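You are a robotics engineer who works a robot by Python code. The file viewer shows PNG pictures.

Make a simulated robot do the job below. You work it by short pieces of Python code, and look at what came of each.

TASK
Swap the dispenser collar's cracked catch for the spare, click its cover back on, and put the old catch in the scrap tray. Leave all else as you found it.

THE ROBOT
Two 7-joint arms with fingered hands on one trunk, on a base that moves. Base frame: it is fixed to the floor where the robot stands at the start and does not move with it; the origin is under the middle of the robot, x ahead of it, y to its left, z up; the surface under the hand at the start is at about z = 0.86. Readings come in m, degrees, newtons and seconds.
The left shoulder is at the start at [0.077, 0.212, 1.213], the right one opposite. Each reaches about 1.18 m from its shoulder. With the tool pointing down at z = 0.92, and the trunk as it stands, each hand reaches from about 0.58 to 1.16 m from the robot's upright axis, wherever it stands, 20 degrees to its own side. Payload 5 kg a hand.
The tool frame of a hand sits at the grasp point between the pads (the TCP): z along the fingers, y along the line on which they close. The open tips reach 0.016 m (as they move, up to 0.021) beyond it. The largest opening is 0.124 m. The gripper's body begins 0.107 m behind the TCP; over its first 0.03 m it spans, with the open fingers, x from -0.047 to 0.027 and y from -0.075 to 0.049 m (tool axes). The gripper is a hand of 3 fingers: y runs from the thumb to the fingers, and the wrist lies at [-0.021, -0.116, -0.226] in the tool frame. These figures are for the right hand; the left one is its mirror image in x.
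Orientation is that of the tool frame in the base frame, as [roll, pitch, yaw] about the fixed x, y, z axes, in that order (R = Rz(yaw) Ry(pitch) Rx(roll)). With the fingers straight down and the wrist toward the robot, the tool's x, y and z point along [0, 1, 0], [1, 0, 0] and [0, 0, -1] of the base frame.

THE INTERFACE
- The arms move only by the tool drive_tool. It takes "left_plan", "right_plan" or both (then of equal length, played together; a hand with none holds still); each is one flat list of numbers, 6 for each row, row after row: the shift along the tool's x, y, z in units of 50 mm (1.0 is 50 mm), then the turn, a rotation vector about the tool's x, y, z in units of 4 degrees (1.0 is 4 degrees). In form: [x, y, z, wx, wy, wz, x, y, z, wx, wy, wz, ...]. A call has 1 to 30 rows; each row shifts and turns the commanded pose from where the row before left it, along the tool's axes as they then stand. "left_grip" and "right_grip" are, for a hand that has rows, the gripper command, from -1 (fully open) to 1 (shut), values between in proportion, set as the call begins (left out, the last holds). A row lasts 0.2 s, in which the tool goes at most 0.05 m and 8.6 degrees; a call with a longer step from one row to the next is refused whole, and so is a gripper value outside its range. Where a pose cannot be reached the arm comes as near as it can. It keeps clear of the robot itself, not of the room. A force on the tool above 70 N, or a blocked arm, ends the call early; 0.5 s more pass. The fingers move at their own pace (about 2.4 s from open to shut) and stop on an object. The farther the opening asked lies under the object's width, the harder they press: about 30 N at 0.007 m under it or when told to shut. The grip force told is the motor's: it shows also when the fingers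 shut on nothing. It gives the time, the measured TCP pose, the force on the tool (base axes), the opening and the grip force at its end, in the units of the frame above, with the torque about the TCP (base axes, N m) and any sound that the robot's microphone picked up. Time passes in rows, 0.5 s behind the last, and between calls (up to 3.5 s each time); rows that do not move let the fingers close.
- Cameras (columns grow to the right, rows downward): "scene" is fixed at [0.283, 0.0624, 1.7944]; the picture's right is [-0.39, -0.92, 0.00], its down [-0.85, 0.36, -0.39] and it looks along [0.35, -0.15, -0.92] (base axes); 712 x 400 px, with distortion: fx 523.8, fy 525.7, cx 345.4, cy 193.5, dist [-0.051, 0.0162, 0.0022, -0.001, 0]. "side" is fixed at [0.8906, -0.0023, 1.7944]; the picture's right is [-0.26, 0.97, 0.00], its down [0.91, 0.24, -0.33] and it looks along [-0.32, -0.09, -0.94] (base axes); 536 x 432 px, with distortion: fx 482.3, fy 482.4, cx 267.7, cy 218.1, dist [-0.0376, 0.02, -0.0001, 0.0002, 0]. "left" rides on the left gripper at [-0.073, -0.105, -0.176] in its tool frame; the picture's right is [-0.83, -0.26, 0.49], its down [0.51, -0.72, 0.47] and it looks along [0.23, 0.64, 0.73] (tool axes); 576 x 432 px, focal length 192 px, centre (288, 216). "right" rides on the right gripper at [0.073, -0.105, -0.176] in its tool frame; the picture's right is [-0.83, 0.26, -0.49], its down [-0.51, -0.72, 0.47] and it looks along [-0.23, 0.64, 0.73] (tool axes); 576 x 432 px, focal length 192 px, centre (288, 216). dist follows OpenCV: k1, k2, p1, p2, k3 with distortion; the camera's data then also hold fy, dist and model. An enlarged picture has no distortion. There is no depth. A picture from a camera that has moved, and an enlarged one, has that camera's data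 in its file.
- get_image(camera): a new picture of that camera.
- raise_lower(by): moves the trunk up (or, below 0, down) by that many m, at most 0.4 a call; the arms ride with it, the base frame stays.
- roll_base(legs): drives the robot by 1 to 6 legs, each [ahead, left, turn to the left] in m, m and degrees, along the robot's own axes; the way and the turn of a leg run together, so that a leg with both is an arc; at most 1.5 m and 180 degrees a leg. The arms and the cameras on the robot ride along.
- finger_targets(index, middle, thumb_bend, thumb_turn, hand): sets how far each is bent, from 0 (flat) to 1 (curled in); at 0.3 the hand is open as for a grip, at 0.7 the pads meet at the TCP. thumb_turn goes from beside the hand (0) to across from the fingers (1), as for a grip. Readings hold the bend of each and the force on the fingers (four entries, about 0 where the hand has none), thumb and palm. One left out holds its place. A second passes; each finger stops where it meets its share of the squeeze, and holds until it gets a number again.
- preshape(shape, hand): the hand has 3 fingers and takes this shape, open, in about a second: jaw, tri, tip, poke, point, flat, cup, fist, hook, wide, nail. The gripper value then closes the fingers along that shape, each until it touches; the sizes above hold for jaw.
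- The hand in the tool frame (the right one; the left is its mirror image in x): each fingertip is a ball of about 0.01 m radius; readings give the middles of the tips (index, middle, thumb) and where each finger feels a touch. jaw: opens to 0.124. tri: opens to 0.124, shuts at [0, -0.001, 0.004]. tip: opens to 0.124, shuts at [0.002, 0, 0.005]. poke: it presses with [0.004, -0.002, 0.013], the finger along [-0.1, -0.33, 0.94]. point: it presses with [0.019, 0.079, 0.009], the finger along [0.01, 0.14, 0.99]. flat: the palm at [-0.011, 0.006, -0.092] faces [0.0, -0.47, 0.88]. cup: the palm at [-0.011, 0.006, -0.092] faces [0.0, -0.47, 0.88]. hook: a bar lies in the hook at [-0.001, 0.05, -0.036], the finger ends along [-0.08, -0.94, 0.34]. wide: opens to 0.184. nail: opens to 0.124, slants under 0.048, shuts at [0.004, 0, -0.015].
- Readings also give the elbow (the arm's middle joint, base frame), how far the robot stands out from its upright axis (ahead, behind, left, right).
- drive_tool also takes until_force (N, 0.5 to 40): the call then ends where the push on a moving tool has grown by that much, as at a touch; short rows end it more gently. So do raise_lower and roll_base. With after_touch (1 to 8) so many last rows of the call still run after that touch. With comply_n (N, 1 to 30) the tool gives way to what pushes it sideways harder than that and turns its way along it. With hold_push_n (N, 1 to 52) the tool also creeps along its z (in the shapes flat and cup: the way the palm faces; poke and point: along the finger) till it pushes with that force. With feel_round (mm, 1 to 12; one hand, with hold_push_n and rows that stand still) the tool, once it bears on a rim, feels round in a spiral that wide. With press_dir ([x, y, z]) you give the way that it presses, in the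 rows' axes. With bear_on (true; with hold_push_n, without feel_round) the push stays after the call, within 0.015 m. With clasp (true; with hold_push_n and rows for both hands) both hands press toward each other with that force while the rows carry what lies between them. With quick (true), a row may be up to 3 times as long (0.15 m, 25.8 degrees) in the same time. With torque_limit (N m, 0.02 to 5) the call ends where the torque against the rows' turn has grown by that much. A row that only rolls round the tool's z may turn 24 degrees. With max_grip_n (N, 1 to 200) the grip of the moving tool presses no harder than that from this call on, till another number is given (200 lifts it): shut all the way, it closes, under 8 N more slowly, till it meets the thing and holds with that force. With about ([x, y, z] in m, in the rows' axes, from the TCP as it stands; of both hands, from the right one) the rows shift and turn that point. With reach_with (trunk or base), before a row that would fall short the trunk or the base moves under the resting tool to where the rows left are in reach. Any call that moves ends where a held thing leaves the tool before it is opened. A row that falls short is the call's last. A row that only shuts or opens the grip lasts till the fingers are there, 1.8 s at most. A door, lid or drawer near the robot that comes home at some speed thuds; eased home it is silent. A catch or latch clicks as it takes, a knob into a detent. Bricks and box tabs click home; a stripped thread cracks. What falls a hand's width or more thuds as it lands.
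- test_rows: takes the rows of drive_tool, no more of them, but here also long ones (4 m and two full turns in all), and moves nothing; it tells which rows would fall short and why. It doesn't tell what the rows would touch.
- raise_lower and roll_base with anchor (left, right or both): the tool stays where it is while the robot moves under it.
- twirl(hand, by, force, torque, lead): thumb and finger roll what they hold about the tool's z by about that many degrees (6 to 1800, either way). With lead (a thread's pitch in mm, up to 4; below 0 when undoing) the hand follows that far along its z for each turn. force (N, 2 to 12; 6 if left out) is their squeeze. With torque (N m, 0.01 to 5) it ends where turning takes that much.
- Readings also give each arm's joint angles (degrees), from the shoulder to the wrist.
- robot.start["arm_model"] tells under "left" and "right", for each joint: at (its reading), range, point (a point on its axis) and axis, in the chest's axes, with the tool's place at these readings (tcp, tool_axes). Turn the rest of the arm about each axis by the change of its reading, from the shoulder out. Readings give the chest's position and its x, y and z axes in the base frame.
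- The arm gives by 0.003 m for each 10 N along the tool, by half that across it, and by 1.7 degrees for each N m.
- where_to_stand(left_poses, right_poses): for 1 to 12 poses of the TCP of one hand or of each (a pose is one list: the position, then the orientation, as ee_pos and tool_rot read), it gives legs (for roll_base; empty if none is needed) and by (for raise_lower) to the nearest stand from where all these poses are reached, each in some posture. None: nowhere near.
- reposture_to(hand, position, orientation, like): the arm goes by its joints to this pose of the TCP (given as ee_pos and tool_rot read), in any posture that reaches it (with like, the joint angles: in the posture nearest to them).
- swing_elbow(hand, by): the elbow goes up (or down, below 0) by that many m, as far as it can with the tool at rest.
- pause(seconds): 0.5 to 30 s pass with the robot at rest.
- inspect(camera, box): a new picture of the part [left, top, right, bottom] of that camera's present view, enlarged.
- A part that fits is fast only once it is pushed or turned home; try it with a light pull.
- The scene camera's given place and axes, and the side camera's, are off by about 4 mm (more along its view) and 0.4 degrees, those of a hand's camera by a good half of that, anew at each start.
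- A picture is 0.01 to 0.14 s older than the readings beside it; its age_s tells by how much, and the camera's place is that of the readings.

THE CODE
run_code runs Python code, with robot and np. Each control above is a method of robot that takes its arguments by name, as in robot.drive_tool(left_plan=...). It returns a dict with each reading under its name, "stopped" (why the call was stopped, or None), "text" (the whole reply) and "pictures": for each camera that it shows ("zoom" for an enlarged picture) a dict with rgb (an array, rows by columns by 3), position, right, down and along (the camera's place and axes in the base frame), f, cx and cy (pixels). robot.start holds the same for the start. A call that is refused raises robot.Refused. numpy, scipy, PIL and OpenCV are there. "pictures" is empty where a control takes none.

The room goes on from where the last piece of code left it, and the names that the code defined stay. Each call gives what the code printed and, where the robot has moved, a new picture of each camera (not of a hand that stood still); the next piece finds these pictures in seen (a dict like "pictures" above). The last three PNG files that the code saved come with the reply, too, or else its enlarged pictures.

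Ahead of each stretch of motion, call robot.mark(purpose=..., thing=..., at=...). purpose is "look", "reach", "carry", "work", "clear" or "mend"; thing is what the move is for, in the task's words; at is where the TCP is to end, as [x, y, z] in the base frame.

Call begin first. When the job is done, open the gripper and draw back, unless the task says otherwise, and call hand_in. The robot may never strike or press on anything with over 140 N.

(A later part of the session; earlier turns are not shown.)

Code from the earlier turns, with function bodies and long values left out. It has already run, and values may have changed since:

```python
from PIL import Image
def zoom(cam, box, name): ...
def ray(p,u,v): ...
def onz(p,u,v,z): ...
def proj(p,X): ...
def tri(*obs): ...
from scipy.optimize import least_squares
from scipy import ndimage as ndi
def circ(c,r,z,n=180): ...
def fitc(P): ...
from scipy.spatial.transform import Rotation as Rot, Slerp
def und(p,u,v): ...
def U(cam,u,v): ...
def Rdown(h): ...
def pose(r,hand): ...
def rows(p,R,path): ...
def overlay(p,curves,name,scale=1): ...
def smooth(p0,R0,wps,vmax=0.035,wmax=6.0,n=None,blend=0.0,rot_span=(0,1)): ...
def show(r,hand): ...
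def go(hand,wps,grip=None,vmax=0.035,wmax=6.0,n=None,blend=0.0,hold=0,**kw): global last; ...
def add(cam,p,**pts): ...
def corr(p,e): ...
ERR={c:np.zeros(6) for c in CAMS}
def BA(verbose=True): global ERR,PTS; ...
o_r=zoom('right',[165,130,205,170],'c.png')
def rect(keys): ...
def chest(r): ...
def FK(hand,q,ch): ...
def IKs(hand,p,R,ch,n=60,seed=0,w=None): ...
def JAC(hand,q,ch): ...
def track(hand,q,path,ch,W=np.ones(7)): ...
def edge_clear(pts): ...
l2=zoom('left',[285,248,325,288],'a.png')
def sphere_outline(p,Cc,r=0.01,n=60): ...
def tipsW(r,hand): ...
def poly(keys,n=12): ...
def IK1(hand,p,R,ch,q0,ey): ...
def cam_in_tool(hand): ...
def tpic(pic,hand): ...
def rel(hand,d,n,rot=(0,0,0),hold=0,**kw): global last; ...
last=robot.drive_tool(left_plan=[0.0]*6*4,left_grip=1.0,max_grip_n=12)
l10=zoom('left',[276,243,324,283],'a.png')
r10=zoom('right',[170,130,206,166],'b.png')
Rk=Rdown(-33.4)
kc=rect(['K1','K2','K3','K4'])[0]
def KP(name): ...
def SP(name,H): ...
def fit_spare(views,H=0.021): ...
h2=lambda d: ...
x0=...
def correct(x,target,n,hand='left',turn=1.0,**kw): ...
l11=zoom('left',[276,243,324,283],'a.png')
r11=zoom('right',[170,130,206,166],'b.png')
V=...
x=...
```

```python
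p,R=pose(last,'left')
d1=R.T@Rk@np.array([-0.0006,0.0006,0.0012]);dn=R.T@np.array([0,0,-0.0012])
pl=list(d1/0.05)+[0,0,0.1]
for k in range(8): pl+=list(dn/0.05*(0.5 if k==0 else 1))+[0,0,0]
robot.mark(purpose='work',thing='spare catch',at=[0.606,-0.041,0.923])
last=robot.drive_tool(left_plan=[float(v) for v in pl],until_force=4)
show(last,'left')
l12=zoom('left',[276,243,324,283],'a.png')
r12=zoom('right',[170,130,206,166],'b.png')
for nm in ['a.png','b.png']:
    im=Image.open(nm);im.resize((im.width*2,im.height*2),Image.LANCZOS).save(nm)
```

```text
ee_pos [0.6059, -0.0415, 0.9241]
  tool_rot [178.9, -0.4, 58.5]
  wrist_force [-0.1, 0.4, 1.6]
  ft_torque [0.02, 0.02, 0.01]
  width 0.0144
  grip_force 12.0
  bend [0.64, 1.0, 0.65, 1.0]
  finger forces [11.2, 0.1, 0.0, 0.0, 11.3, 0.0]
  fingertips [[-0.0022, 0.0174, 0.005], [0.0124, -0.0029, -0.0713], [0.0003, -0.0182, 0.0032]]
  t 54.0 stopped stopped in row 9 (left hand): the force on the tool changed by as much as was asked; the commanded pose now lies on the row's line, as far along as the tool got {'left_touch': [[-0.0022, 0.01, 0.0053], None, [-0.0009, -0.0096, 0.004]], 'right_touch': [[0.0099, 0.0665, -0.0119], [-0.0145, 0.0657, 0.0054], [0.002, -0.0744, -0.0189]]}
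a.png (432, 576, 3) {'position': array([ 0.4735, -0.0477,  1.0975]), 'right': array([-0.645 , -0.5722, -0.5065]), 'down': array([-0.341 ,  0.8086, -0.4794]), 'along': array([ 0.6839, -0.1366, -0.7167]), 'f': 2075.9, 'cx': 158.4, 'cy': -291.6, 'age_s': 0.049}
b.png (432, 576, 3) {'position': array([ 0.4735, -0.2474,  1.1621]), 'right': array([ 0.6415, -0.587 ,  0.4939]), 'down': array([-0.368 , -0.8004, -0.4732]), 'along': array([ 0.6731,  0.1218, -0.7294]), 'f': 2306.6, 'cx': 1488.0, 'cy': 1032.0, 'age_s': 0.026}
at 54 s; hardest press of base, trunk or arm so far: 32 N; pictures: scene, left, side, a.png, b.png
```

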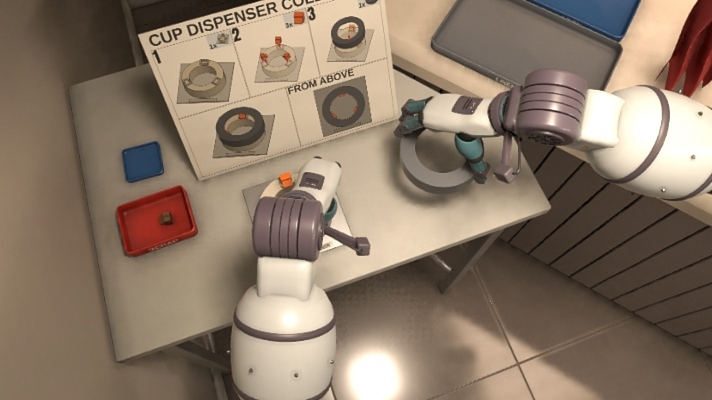

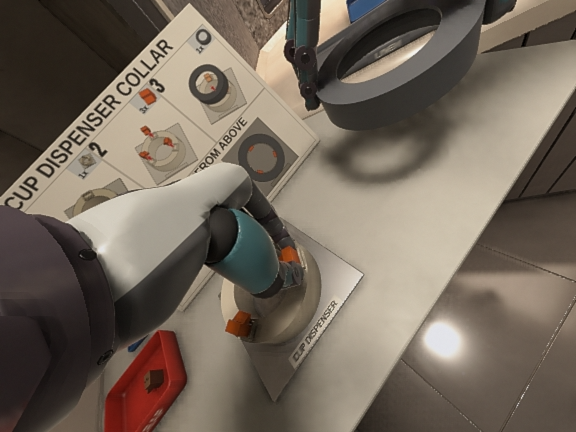

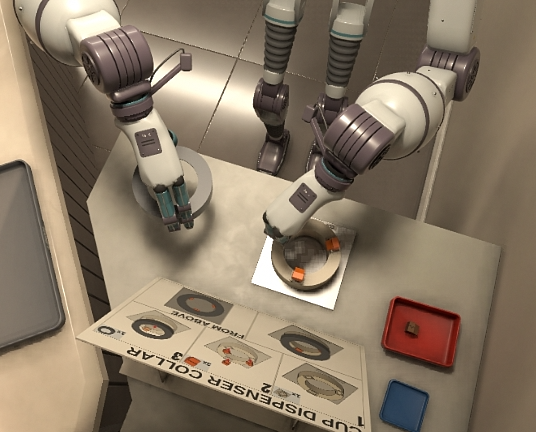

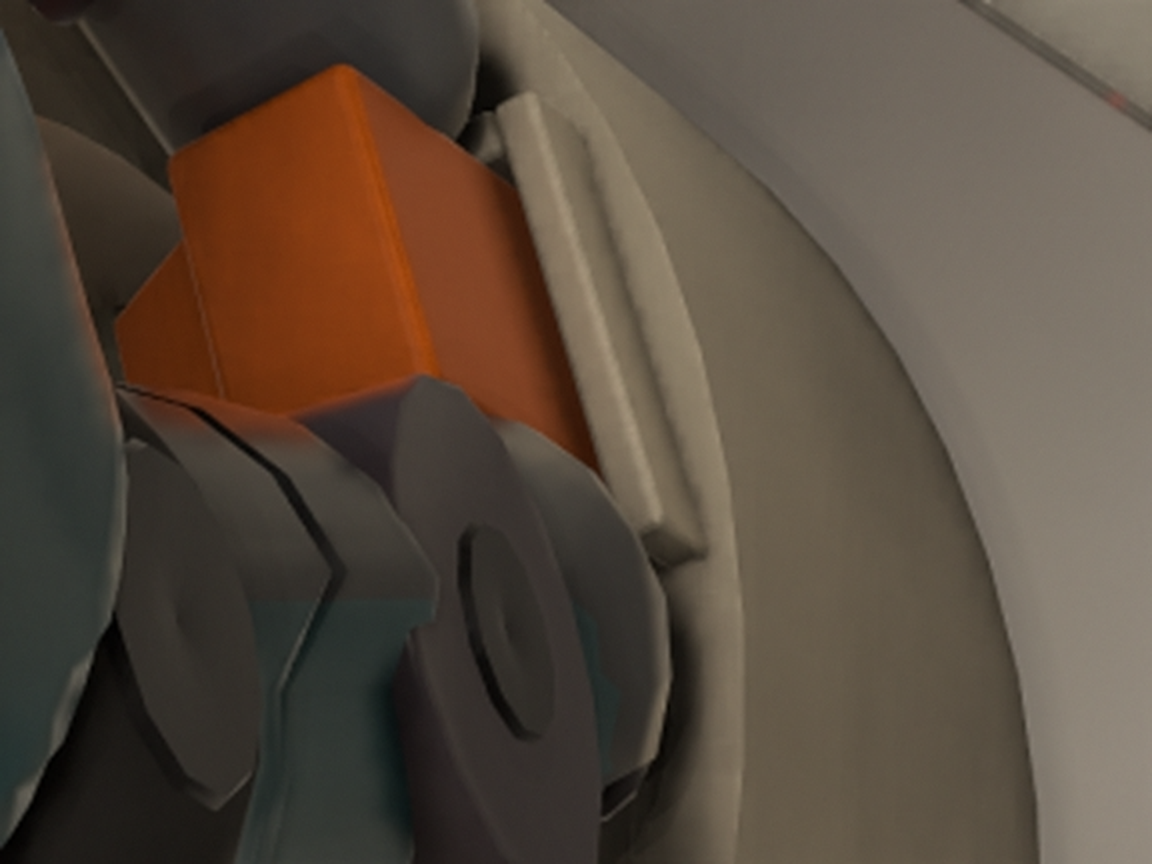

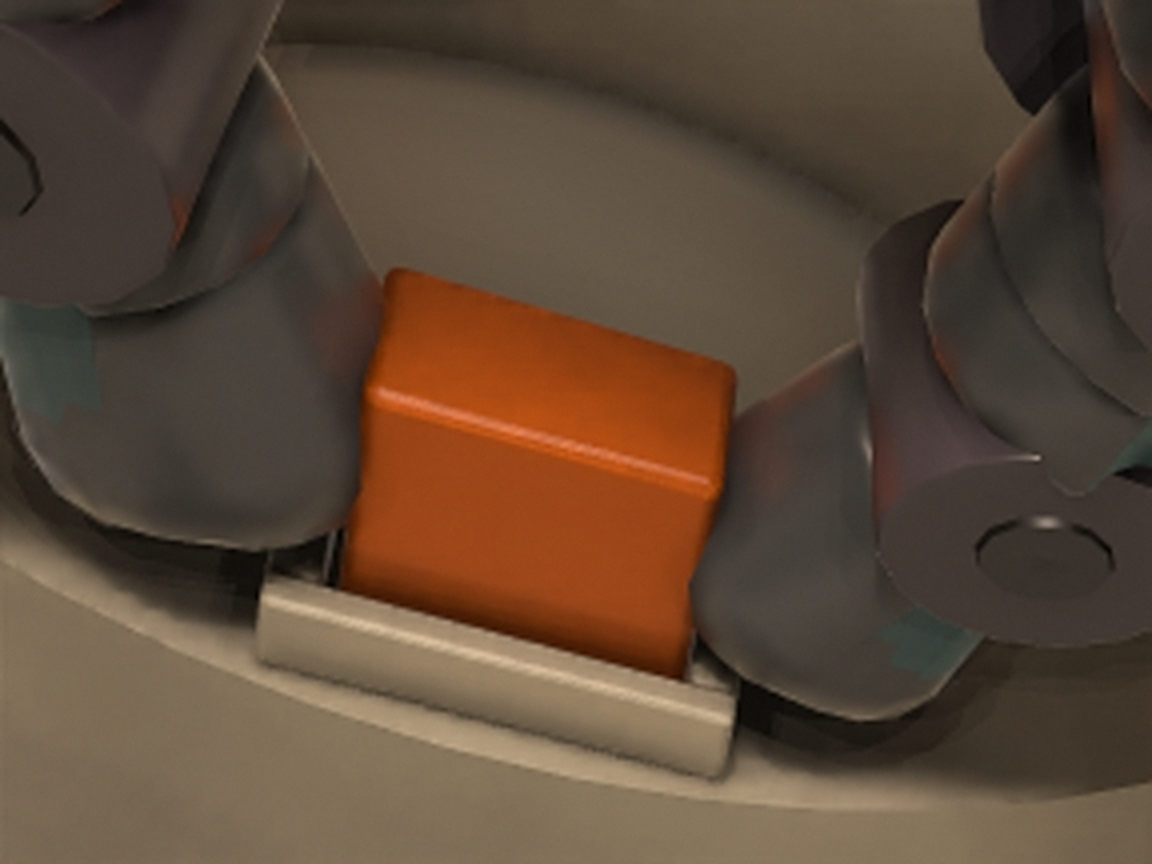

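```python
V=[(l12,'left',h2(dict(S1=(167,158),S2=(346,62),K4=(534,90),K3=(659,530),K3b=(707,555),K4b=(588,128)))),
   (r12,'right',h2(dict(S4=(391,265),S1=(738,366),S2=(721,497),S3=(364,394),K3=(260,601),K4=(733,721),K3b=(255,660),K4b=(725,781))))]
x=fit_spare(V,0.021)
print('top middle new',(x[:3]+Rot.from_rotvec(x[3:6]).apply([0,0,-0.021]))*1000,'old',(x0[:3]+Rot.from_rotvec(x0[3:6]).apply([0,0,-0.021]))*1000)
```

```text
H 0.021 bottom middle (mm) [0.15 0.49 5.26] rot (deg) [-0. -0.  0.] rms px 1.79 sd [0.51 0.42 0.29] [1.1 1.2 0.8]
top middle new [  0.1639   0.4859 -15.7376] old [ -0.1606  -0.0611 -15.7027]
at 54 s; hardest press of base, trunk or arm so far: 32 N; pictures: none, as the robot has not moved
```

```python
lpark=np.array([0.675,0.20,1.01])
robot.mark(purpose='clear',thing='spare catch',at=lpark.tolist())
last=robot.drive_tool(left_plan=[0.0]*6*2,left_grip=0.45)
show(last,'left')
p,R=pose(last,'left');ch=chest(last)
wps=[(p+[0,0,0.06],R),(lpark,Rdown(-28))]
o=track('left',last['left_joint angles'],smooth(p,R,wps,vmax=0.025,blend=0.02),ch);print('pred',np.round(o[-1][0]),o[-1][1][3],max(x[1][3][1] for x in o),len(o))
if max(x[1][3][1] for x in o)<0.305:
    r=go('left',wps,vmax=0.025,blend=0.02)
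    print(last['left_elbow'],last['left_joint angles'],last['stands out'])
n_s=zoom('scene',[245,165,345,260],'a.png')
n_d=zoom('side',[262,205,352,300],'b.png')
held2=zoom('right',[200,170,380,350],'c.png')
```

```text
ee_pos [0.606, -0.0415, 0.9239]
  tool_rot [178.9, -0.5, 58.5]
  wrist_force [0.6, -0.3, -0.3]
  ft_torque [-0.02, 0.0, 0.01]
  width 0.0329
  grip_force 0.1
  bend [0.57, 0.94, 0.59, 1.0]
  finger forces [0.0, 0.0, 0.1, 0.0, 0.0, 0.0]
  fingertips [[-0.0012, 0.0271, 0.0055], [0.0117, -0.0033, -0.0574], [0.0003, -0.0285, 0.0037]]
  t 55.9 stopped None {'left_mean force': [-0.18, 0.02, 0.28], 'right_mean force': [-0.07, 0.18, -0.45], 'right_touch': [[0.0106, 0.0668, -0.012], [-0.0134, 0.0665, 0.0053], [0.0014, -0.0741, -0.0185]]}
pred [ 34.  27.   0. 107.  43. -92. -15.] [0.2166 0.3135 0.9893] 0.31351468729521415 17
a.png (398, 712, 3) {'position': array([0.283 , 0.0624, 1.7944]), 'right': array([-0.3946, -0.9189,  0.    ]), 'down': array([-0.8478,  0.364 , -0.3856]), 'along': array([ 0.3543, -0.1521, -0.9227]), 'f': 2197.5, 'cx': 567.7, 'cy': 119.4, 'age_s': 0.053}
b.png (434, 536, 3) {'position': array([ 0.8906, -0.0023,  1.7944]), 'right': array([-0.2568,  0.9665,  0.    ]), 'down': array([ 0.912 ,  0.2423, -0.3311]), 'along': array([-0.32  , -0.085 , -0.9436]), 'f': 2198.9, 'cx': 88.3, 'cy': 59.7, 'age_s': 0.052}
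c.png (432, 576, 3) {'position': array([ 0.4735, -0.2474,  1.1622]), 'right': array([ 0.6414, -0.5869,  0.4941]), 'down': array([-0.3679, -0.8005, -0.4733]), 'along': array([ 0.6733,  0.1218, -0.7293]), 'f': 461.3, 'cx': 283.2, 'cy': 110.4, 'age_s': 0.035}
at 56 s; hardest press of base, trunk or arm so far: 32 N; pictures: scene, left, side, a.png, b.png, c.png
```

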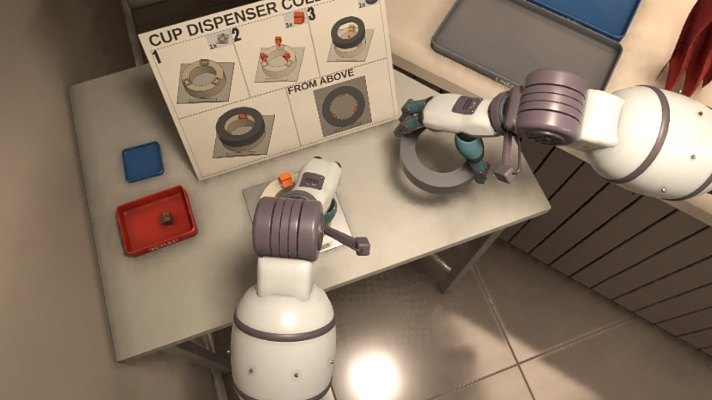

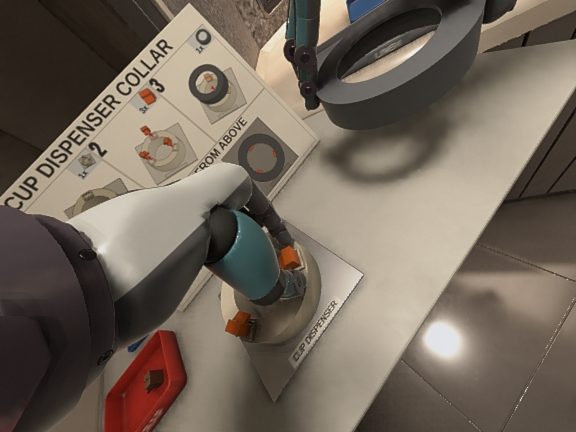

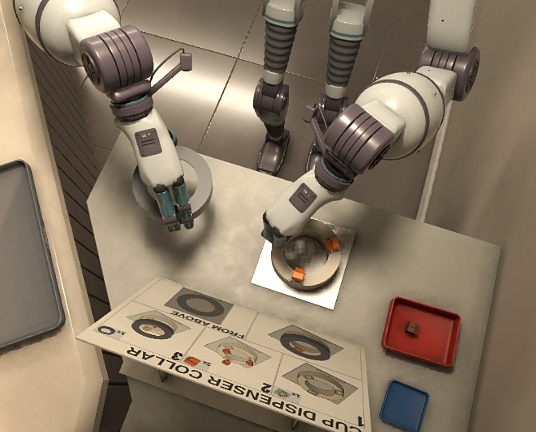

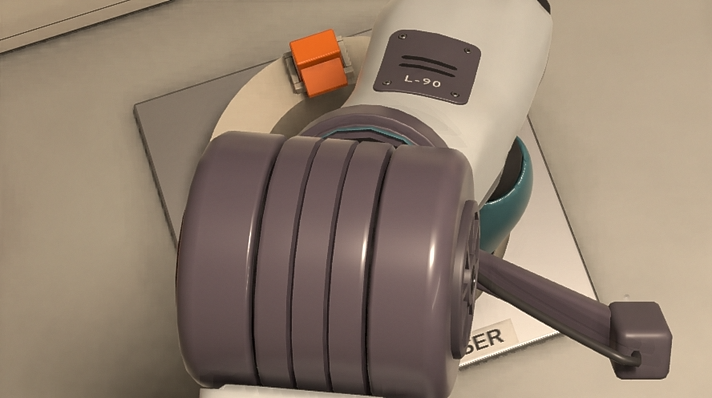

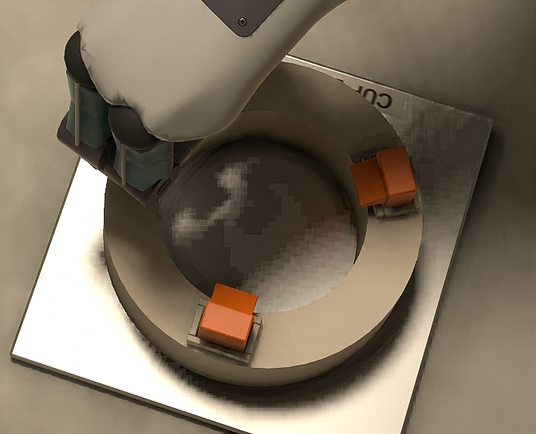

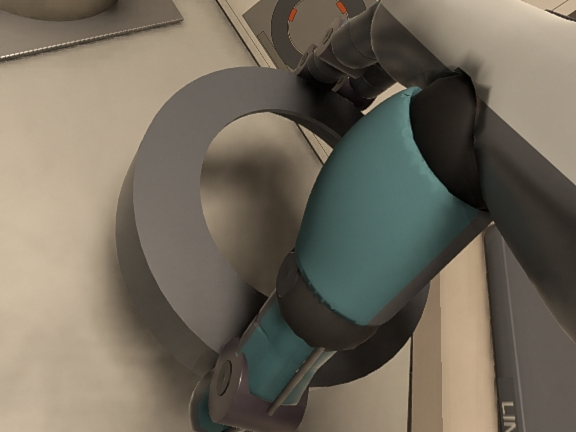

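```python
p,R=pose(last,'left');ch=chest(last)
for lp,h in [((0.675,0.19,1.0),-10),((0.70,0.19,1.0),-5),((0.70,0.18,0.99),-15),((0.70,0.20,0.98),0)]:
    wps=[(p+[0,0,0.06],R),(np.array(lp),Rdown(h))]
    o=track('left',last['left_joint angles'],smooth(p,R,wps,vmax=0.025,blend=0.02),ch);print(lp,h,np.round(o[-1][0]),o[-1][1][3])
cv_l=zoom('left',[285,0,515,150],'a.png')
cv_s=zoom('scene',[390,105,500,205],'b.png')
cv_d=zoom('side',[120,138,225,238],'c.png')
```

```text
(0.675, 0.19, 1.0) -10 [ 31.  23.  -0. 111.  28. -93.   1.] [0.2076 0.2825 0.9683]
(0.7, 0.19, 1.0) -5 [ 34.  22.  -2. 108.  24. -92.   4.] [0.2264 0.2698 0.9719]
(0.7, 0.18, 0.99) -15 [ 34.  23.  -2. 106.  31. -90.  -4.] [0.2244 0.2801 0.9756]
(0.7, 0.2, 0.98) 0 [ 32.  21.  -1. 107.  20. -91.   7.] [0.2153 0.2645 0.9639]
a.png (432, 576, 3) {'position': array([ 0.4736, -0.0478,  1.0972]), 'right': array([-0.6449, -0.5721, -0.5066]), 'down': array([-0.341 ,  0.8087, -0.4792]), 'along': array([ 0.6839, -0.1364, -0.7167]), 'f': 481.4, 'cx': 7.5, 'cy': 540.9, 'age_s': 0.025}
b.png (398, 712, 3) {'position': array([0.283 , 0.0624, 1.7944]), 'right': array([-0.3946, -0.9189,  0.    ]), 'down': array([-0.8478,  0.364 , -0.3856]), 'along': array([ 0.3543, -0.1521, -0.9227]), 'f': 2075.0, 'cx': -40.9, 'cy': 352.2, 'age_s': 0.053}
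c.png (434, 536, 3) {'position': array([ 0.8906, -0.0023,  1.7944]), 'right': array([-0.2568,  0.9665,  0.    ]), 'down': array([ 0.912 ,  0.2423, -0.3311]), 'along': array([-0.32  , -0.085 , -0.9436]), 'f': 2084.7, 'cx': 680.8, 'cy': 347.5, 'age_s': 0.052}
at 56 s; hardest press of base, trunk or arm so far: 32 N; pictures: a.png, b.png, c.png
```

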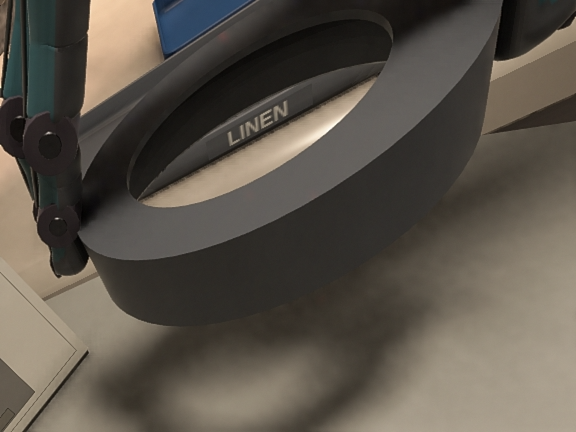

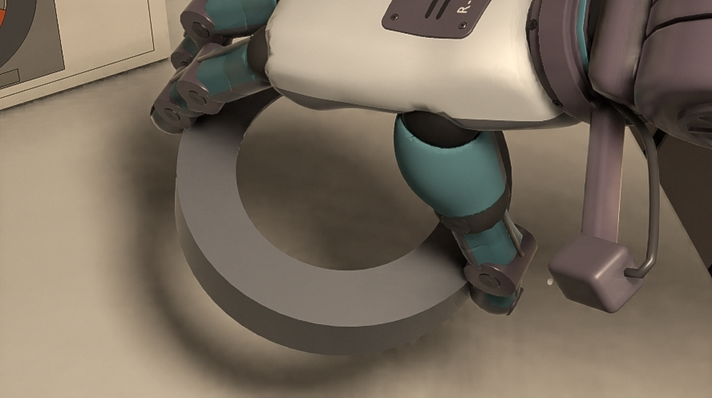

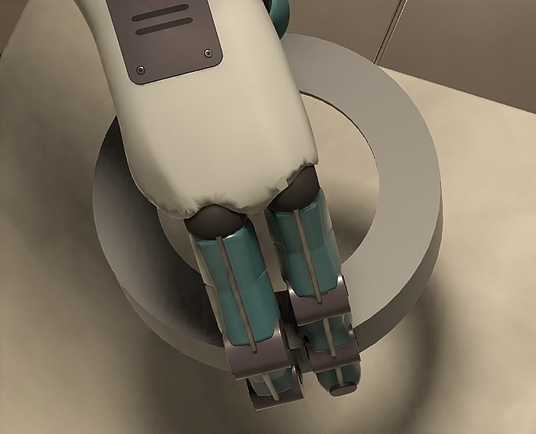

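```python
def ring(c,Rm,r,dz,t):
    return c+(np.stack([r*np.cos(t),r*np.sin(t),np.full(len(t),dz)],-1))@Rm.T
TT=np.linspace(0,2*np.pi,720,endpoint=False)
def curve_res(q,X,uv):
    P=proj(q,X);out=[];nr=[]
    for u in uv:
        i=np.argmin(((P-u)**2).sum(1));tn=P[(i+1)%len(P)]-P[i-1];tn/=np.linalg.norm(tn);n=np.array([-tn[1],tn[0]])
        out.append((u-P[i])@n);nr.append((P[i],n))
    return np.array(out),nr
def snap(pic,P,n,w=4):
    g=ndi.gaussian_filter(pic['rgb'].astype(float),(0.8,0.8,0));s=np.arange(-w,w+0.01,0.25);tn=np.array([-n[1],n[0]])
    prof=0
    for k in range(-4,5):
        pts=P+k*tn+np.outer(s,n);prof=prof+np.stack([ndi.map_coordinates(g[...,c],[pts[:,1],pts[:,0]],order=1,mode='nearest') for c in range(3)],1)
    d=np.linalg.norm(np.gradient(prof,axis=0),axis=1);return P+s[np.argmax(d)]*n
def fit_cover(views,c0,dims=None,prior=0.0015,snapit=True):
    views=[(pic,cam,{k:np.array(v,float) for k,v in d.items()}) for pic,cam,d in views]
    def model(x):
        Rm=Rot.from_rotvec([x[3],x[4],0]).as_matrix();ro,ri,rb,h=x[5:9]
        return dict(o=ring(x[:3],Rm,ro,0,TT),i=ring(x[:3],Rm,ri,0,TT),b=ring(x[:3],Rm,rb,-h,TT))
    def cams(x):
        out=[]
        for j,(pic,cam,d) in enumerate(views):
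            e=ERR[cam].copy();e[:2]+=x[9+2*j:11+2*j];out.append(corr(pic,e))
        return out
    d0=np.array(dims if dims is not None else [0.0709,0.0458,0.0709,0.031])
    def f(x):
        M=model(x);res=[]
        for q,(pic,cam,d) in zip(cams(x),views):
            for k,uv in d.items(): res+=list(curve_res(q,M[k],uv)[0])
        res+=list(x[9:]/prior)+list((x[5:9]-d0)/(np.array([0.0005,0.0005,0.001,0.003]) if dims is None else 1e-5))
        return np.array(res)
    x=np.r_[c0,0,0,d0,np.zeros(2*len(views))]
    x=least_squares(f,x,x_scale=1e-3,loss='soft_l1').x
    if snapit:
        M=model(x)
        for q,(pic,cam,d) in zip(cams(x),views):
            for k in d: d[k]=np.array([snap(pic,P,n) for P,n in curve_res(q,M[k],d[k])[1]])
    s=least_squares(f,x,x_scale=1e-3,loss='soft_l1');x=s.x
    print('centre',x[:3],'tilt about x,y',np.degrees(x[3:5]),'dims',x[5:9],'shifts',x[9:]*1000,'rms',np.sqrt(np.mean(s.fun**2)))
    return x,model(x),cams(x)
CV=[(cv_l,'left',dict(o=[(100,255),(140,260),(200,250),(250,232),(300,208),(350,177),(400,141),(470,70),(497,20)],i=[(129,185),(145,206),(200,203),(250,185),(300,158),(370,88),(393,35),(360,9),(280,28),(180,100)],b=[(120,310),(150,324),(180,327),(220,323),(260,313),(350,270),(430,208),(480,145)])),
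    (held2,'right',dict(o=[(250,66),(220,72),(190,85),(150,125),(134,190),(145,260),(180,315),(205,340),(340,384),(390,363),(420,325)],i=[(260,111),(220,128),(200,180),(215,240),(250,283)],b=[(116,230),(120,265),(130,295),(165,345)])),
    (cv_s,'scene',dict(o=[(180,150),(176,180),(190,245),(250,305),(340,326),(420,312),(460,290)],i=[(236,175),(250,125),(270,240),(345,270),(420,243)],b=[(190,270),(250,330),(300,350)])),
    (cv_d,'side',dict(o=[(300,35),(380,67),(425,125),(442,195),(425,270),(375,325),(93,195),(110,130),(180,335)],i=[(305,93),(355,122),(380,190),(365,250)],b=[(420,300),(370,352)]))]
xc,M,Q=fit_cover(CV,[0.60,-0.26,1.0])
overlay(Q[0],[(M['o'][::4],'lime'),(M['i'][::4],'lime'),(M['b'][::4],'cyan')],'a.png',2)
overlay(Q[1],[(M['o'][::4],'lime'),(M['i'][::4],'lime'),(M['b'][::4],'cyan')],'b.png',2)
pr,Rr=pose(last,'right');print(pr,last['right_tool_rot'],'cover top in tool',Rr.T@(xc[:3]-pr))
```

```text
centre [ 0.5996 -0.2591  0.9998] tilt about x,y [-4.6743  0.4031] dims [0.0716 0.0458 0.0713 0.0338] shifts [ 1.1135 -1.2354  0.5214  0.2728 -0.3544 -0.0465  0.2506 -0.1557] rms 0.8203779995154977
[ 0.601  -0.2574  0.9865] [179.8, 0.1, 120.4] cover top in tool [-0.0008 -0.002  -0.0133]
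at 56 s; hardest press of base, trunk or arm so far: 32 N; pictures: a.png, b.png
```

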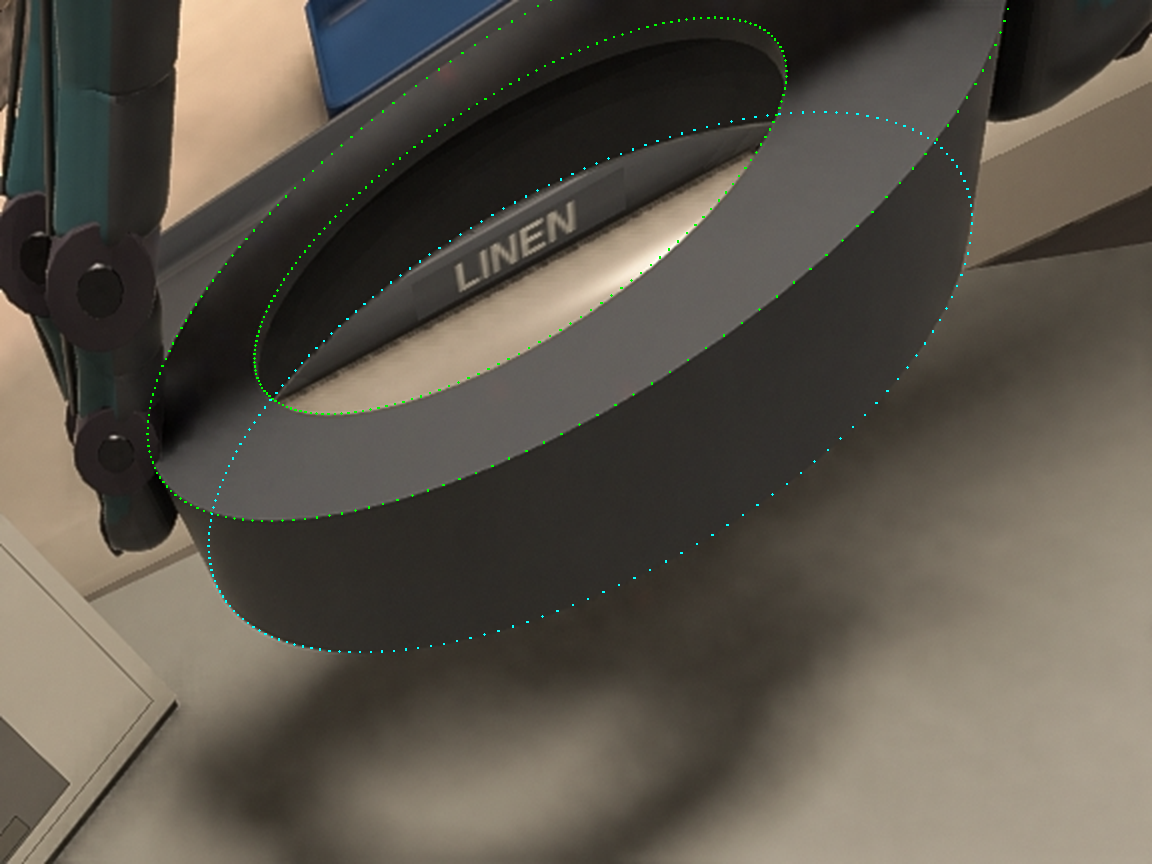

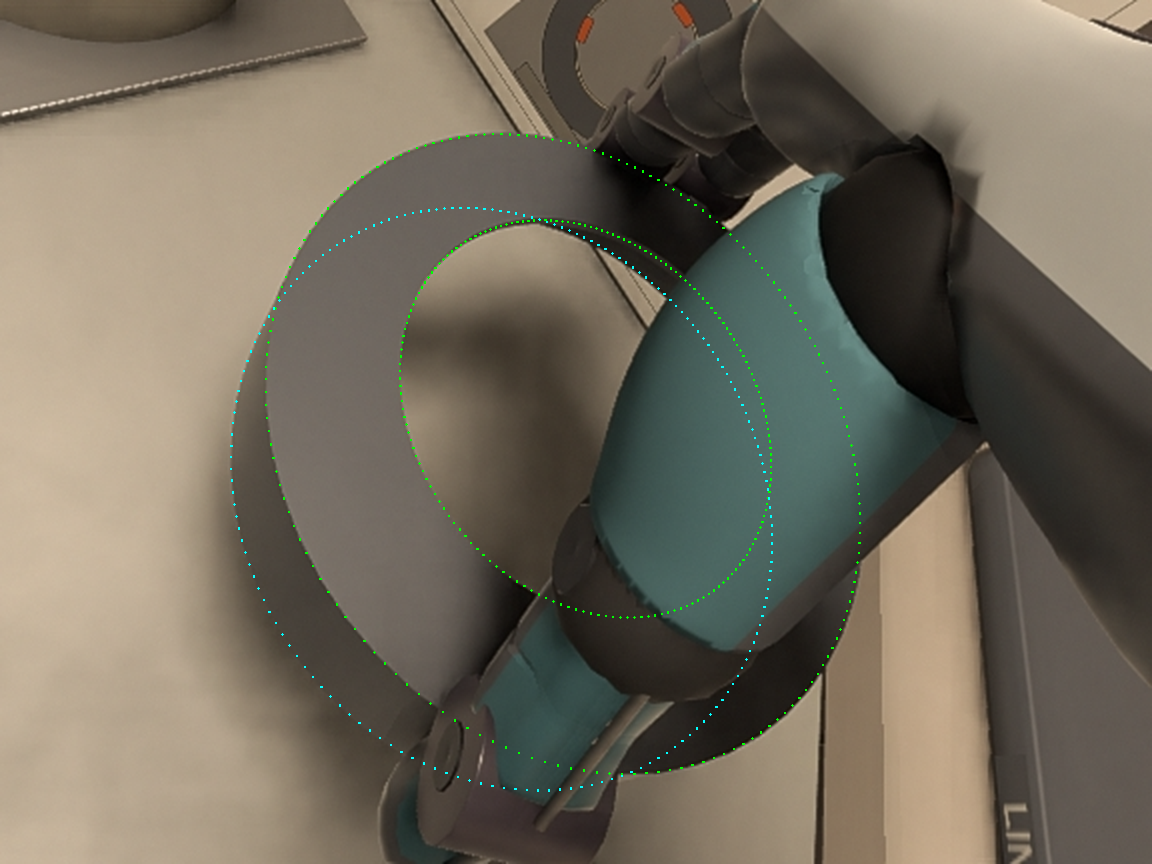

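```python
Cc=np.mean([PTS[k] for k in ['F1','F2','L1','L2','D1','D2']],0);print('collar',Cc,np.mean([PTS[k] for k in ['P1','P2','P3','P4']],0))
pr,Rr=pose(last,'right');pl_,Rl=pose(last,'left')
dR=Rot.from_rotvec([-xc[3],-xc[4],0]).as_matrix()
Rn=dR@Rr
def tcp_for(top): return np.array(top)+dR@(pr-xc[:3])
t1=tcp_for([Cc[0]-0.003,Cc[1]-0.025,0.99]);t2=tcp_for([Cc[0],Cc[1],0.968])
lpark=np.array([0.69,0.195,1.0])
PL=smooth(pl_,Rl,[(pl_+[0,0,0.06],Rl),(lpark,Rdown(-8))],vmax=0.025,blend=0.02)
PR=smooth(pr,Rr,[(t1,Rn),(t2,Rn)],vmax=0.022,blend=0.015)
lag=9;N=lag+len(PR)+1;print(len(PL),len(PR),N)
PLs=PL+[PL[-1]]*(N-len(PL));PRs=[(pr,Rr)]*lag+PR+[PR[-1]]
print('min gap',min(np.linalg.norm(a[0][:2]-b[0][:2]) for a,b in zip(PLs,PRs)))
o=track('left',last['left_joint angles'],PL,ch);print('left elbow',max(x[1][3][1] for x in o))
o=track('right',last['right_joint angles'],PR+[(tcp_for([Cc[0],Cc[1],0.93]),Rn)],ch);print('right',np.round(o[-1][0]),o[-1][1][3])
t=robot.test_rows(left_plan=rows(pl_,Rl,PLs),right_plan=rows(pr,Rr,PRs));print(t['text'])
if N<=30 and t['text'].startswith('every'):
    robot.mark(purpose='carry',thing='cover',at=tcp_for([Cc[0],Cc[1],0.931]).tolist())
    last=robot.drive_tool(left_plan=rows(pl_,Rl,PLs),right_plan=rows(pr,Rr,PRs))
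    show(last,'right');print(last['left_ee_pos'],last['left_elbow'],last['stands out'],last['right_joint angles'])
```

```text
collar [0.6363 0.004  0.9143] [0.6366 0.0039 0.8621]
17 17 27
min gap 0.195322489526285
left elbow 0.27902856216958977
right [  52.   20.  -59.  104. -153.   71. -144.] [ 0.3369 -0.4655  1.0332]
every row is in reach
left fingertips at the last pose, as now bent (base frame): [[0.716, 0.191, 0.996], [0.687, 0.208, 1.059], [0.662, 0.2, 0.997]]
right fingertips at the last pose, as now bent (base frame): [[0.698, 0.052, 0.957], [0.708, 0.03, 0.952], [0.566, -0.034, 0.954]]
  ee_pos [0.6389, 0.008, 0.9561]
  tool_rot [177.1, -3.6, 120.3]
  wrist_force [-0.7, -0.3, -0.5]
  ft_torque [0.0, -0.03, 0.01]
  width 0.1338
  grip_force 30.0
  bend [0.29, 0.3, 0.09, 0.97]
  finger forces [29.4, 15.8, 0.0, 0.0, 43.9, 0.0]
  fingertips [[0.0088, 0.0759, 0.0016], [-0.0147, 0.0723, 0.0061], [0.0009, -0.0832, -0.0026]]
  t 61.6 stopped None {'right_touch': [[0.0102, 0.0667, -0.011], [-0.0142, 0.0658, 0.0056], [0.002, -0.0743, -0.0175]]}
[0.6892, 0.1953, 1.0012] [0.2165, 0.2852, 0.9732] [0.746, 0.26, 0.479, 0.431] [54.4, 19.9, -58.2, 105.8, -150.8, 75.0, -143.6]
at 62 s; hardest press of base, trunk or arm so far: 32 N; pictures: scene, right, left, side
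```

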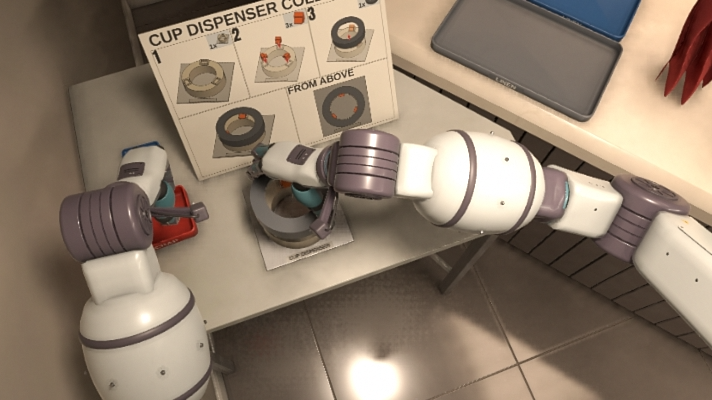

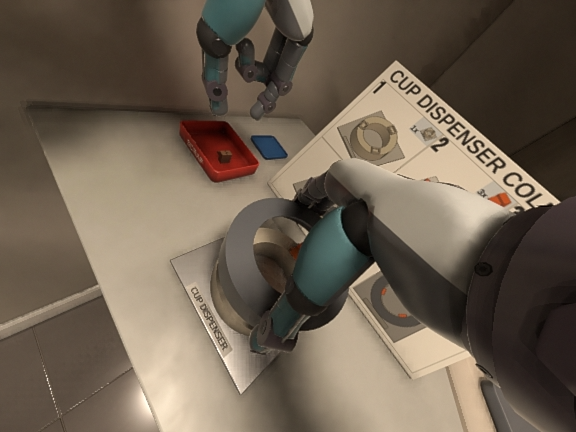

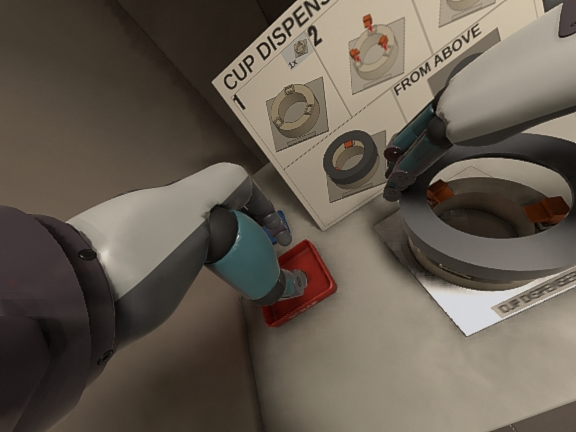

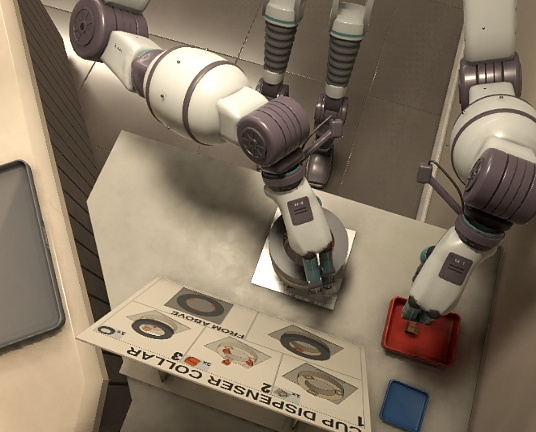

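```python
h_l=zoom('left',[360,120,576,340],'l.png')
h_r=zoom('right',[160,185,370,400],'r.png')
h_s=zoom('scene',[236,160,360,275],'s.png')
h_d=zoom('side',[245,195,370,315],'d.png')
dims=xc[5:9]
top=np.array([Cc[0],Cc[1],0.968])
M0=dict(o=ring(top,np.eye(3),dims[0],0,TT),i=ring(top,np.eye(3),dims[1],0,TT),b=ring(top,np.eye(3),dims[2],-dims[3],TT))
plate=poly(['P1','P2','P3','P4'],40)
ims=[]
for pic,cam in [(h_l,'left'),(h_r,'right'),(h_s,'scene'),(h_d,'side')]:
    overlay(corr(pic,ERR[cam]),[(M0['o'][::6],'lime'),(M0['i'][::6],'lime'),(M0['b'][::6],'cyan'),(plate,'red')],cam+'_o.png',2)
a,b=Image.open('scene_o.png'),Image.open('side_o.png')
im=Image.new('RGB',(1000+900,868));im.paste(a.crop((200,0,1200,796)),(0,0));im.paste(b.crop((80,0,980,868)),(1000,0));im.save('c.png')
Image.open('left_o.png').save('a.png');Image.open('right_o.png').save('b.png')
```

```text
l.png (432, 576, 3) {'position': array([0.5733, 0.1357, 1.1764]), 'right': array([-0.3729, -0.7815, -0.5003]), 'down': array([-0.639 ,  0.6072, -0.4722]), 'along': array([ 0.6728,  0.1436, -0.7257]), 'f': 377.4, 'cx': 10.5, 'cy': 188.5, 'age_s': 0.05}
r.png (432, 576, 3) {'position': array([0.5099, 0.0023, 1.1304]), 'right': array([ 0.6382, -0.6232,  0.452 ]), 'down': array([-0.3624, -0.7612, -0.5378]), 'along': array([ 0.6793,  0.1795, -0.7117]), 'f': 386.2, 'cx': 334.2, 'cy': 62.3, 'age_s': 0.027}
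s.png (398, 712, 3) {'position': array([0.283 , 0.0624, 1.7944]), 'right': array([-0.3946, -0.9189,  0.    ]), 'down': array([-0.8478,  0.364 , -0.3856]), 'along': array([ 0.3543, -0.1521, -0.9227]), 'f': 1815.0, 'cx': 520.4, 'cy': 115.9, 'age_s': 0.045}
d.png (434, 536, 3) {'position': array([ 0.8906, -0.0023,  1.7944]), 'right': array([-0.2568,  0.9665,  0.    ]), 'down': array([ 0.912 ,  0.2423, -0.3311]), 'along': array([-0.32  , -0.085 , -0.9436]), 'f': 1738.9, 'cx': 123.9, 'cy': 83.3, 'age_s': 0.044}
at 62 s; hardest press of base, trunk or arm so far: 32 N; pictures: c.png, a.png, b.png
```

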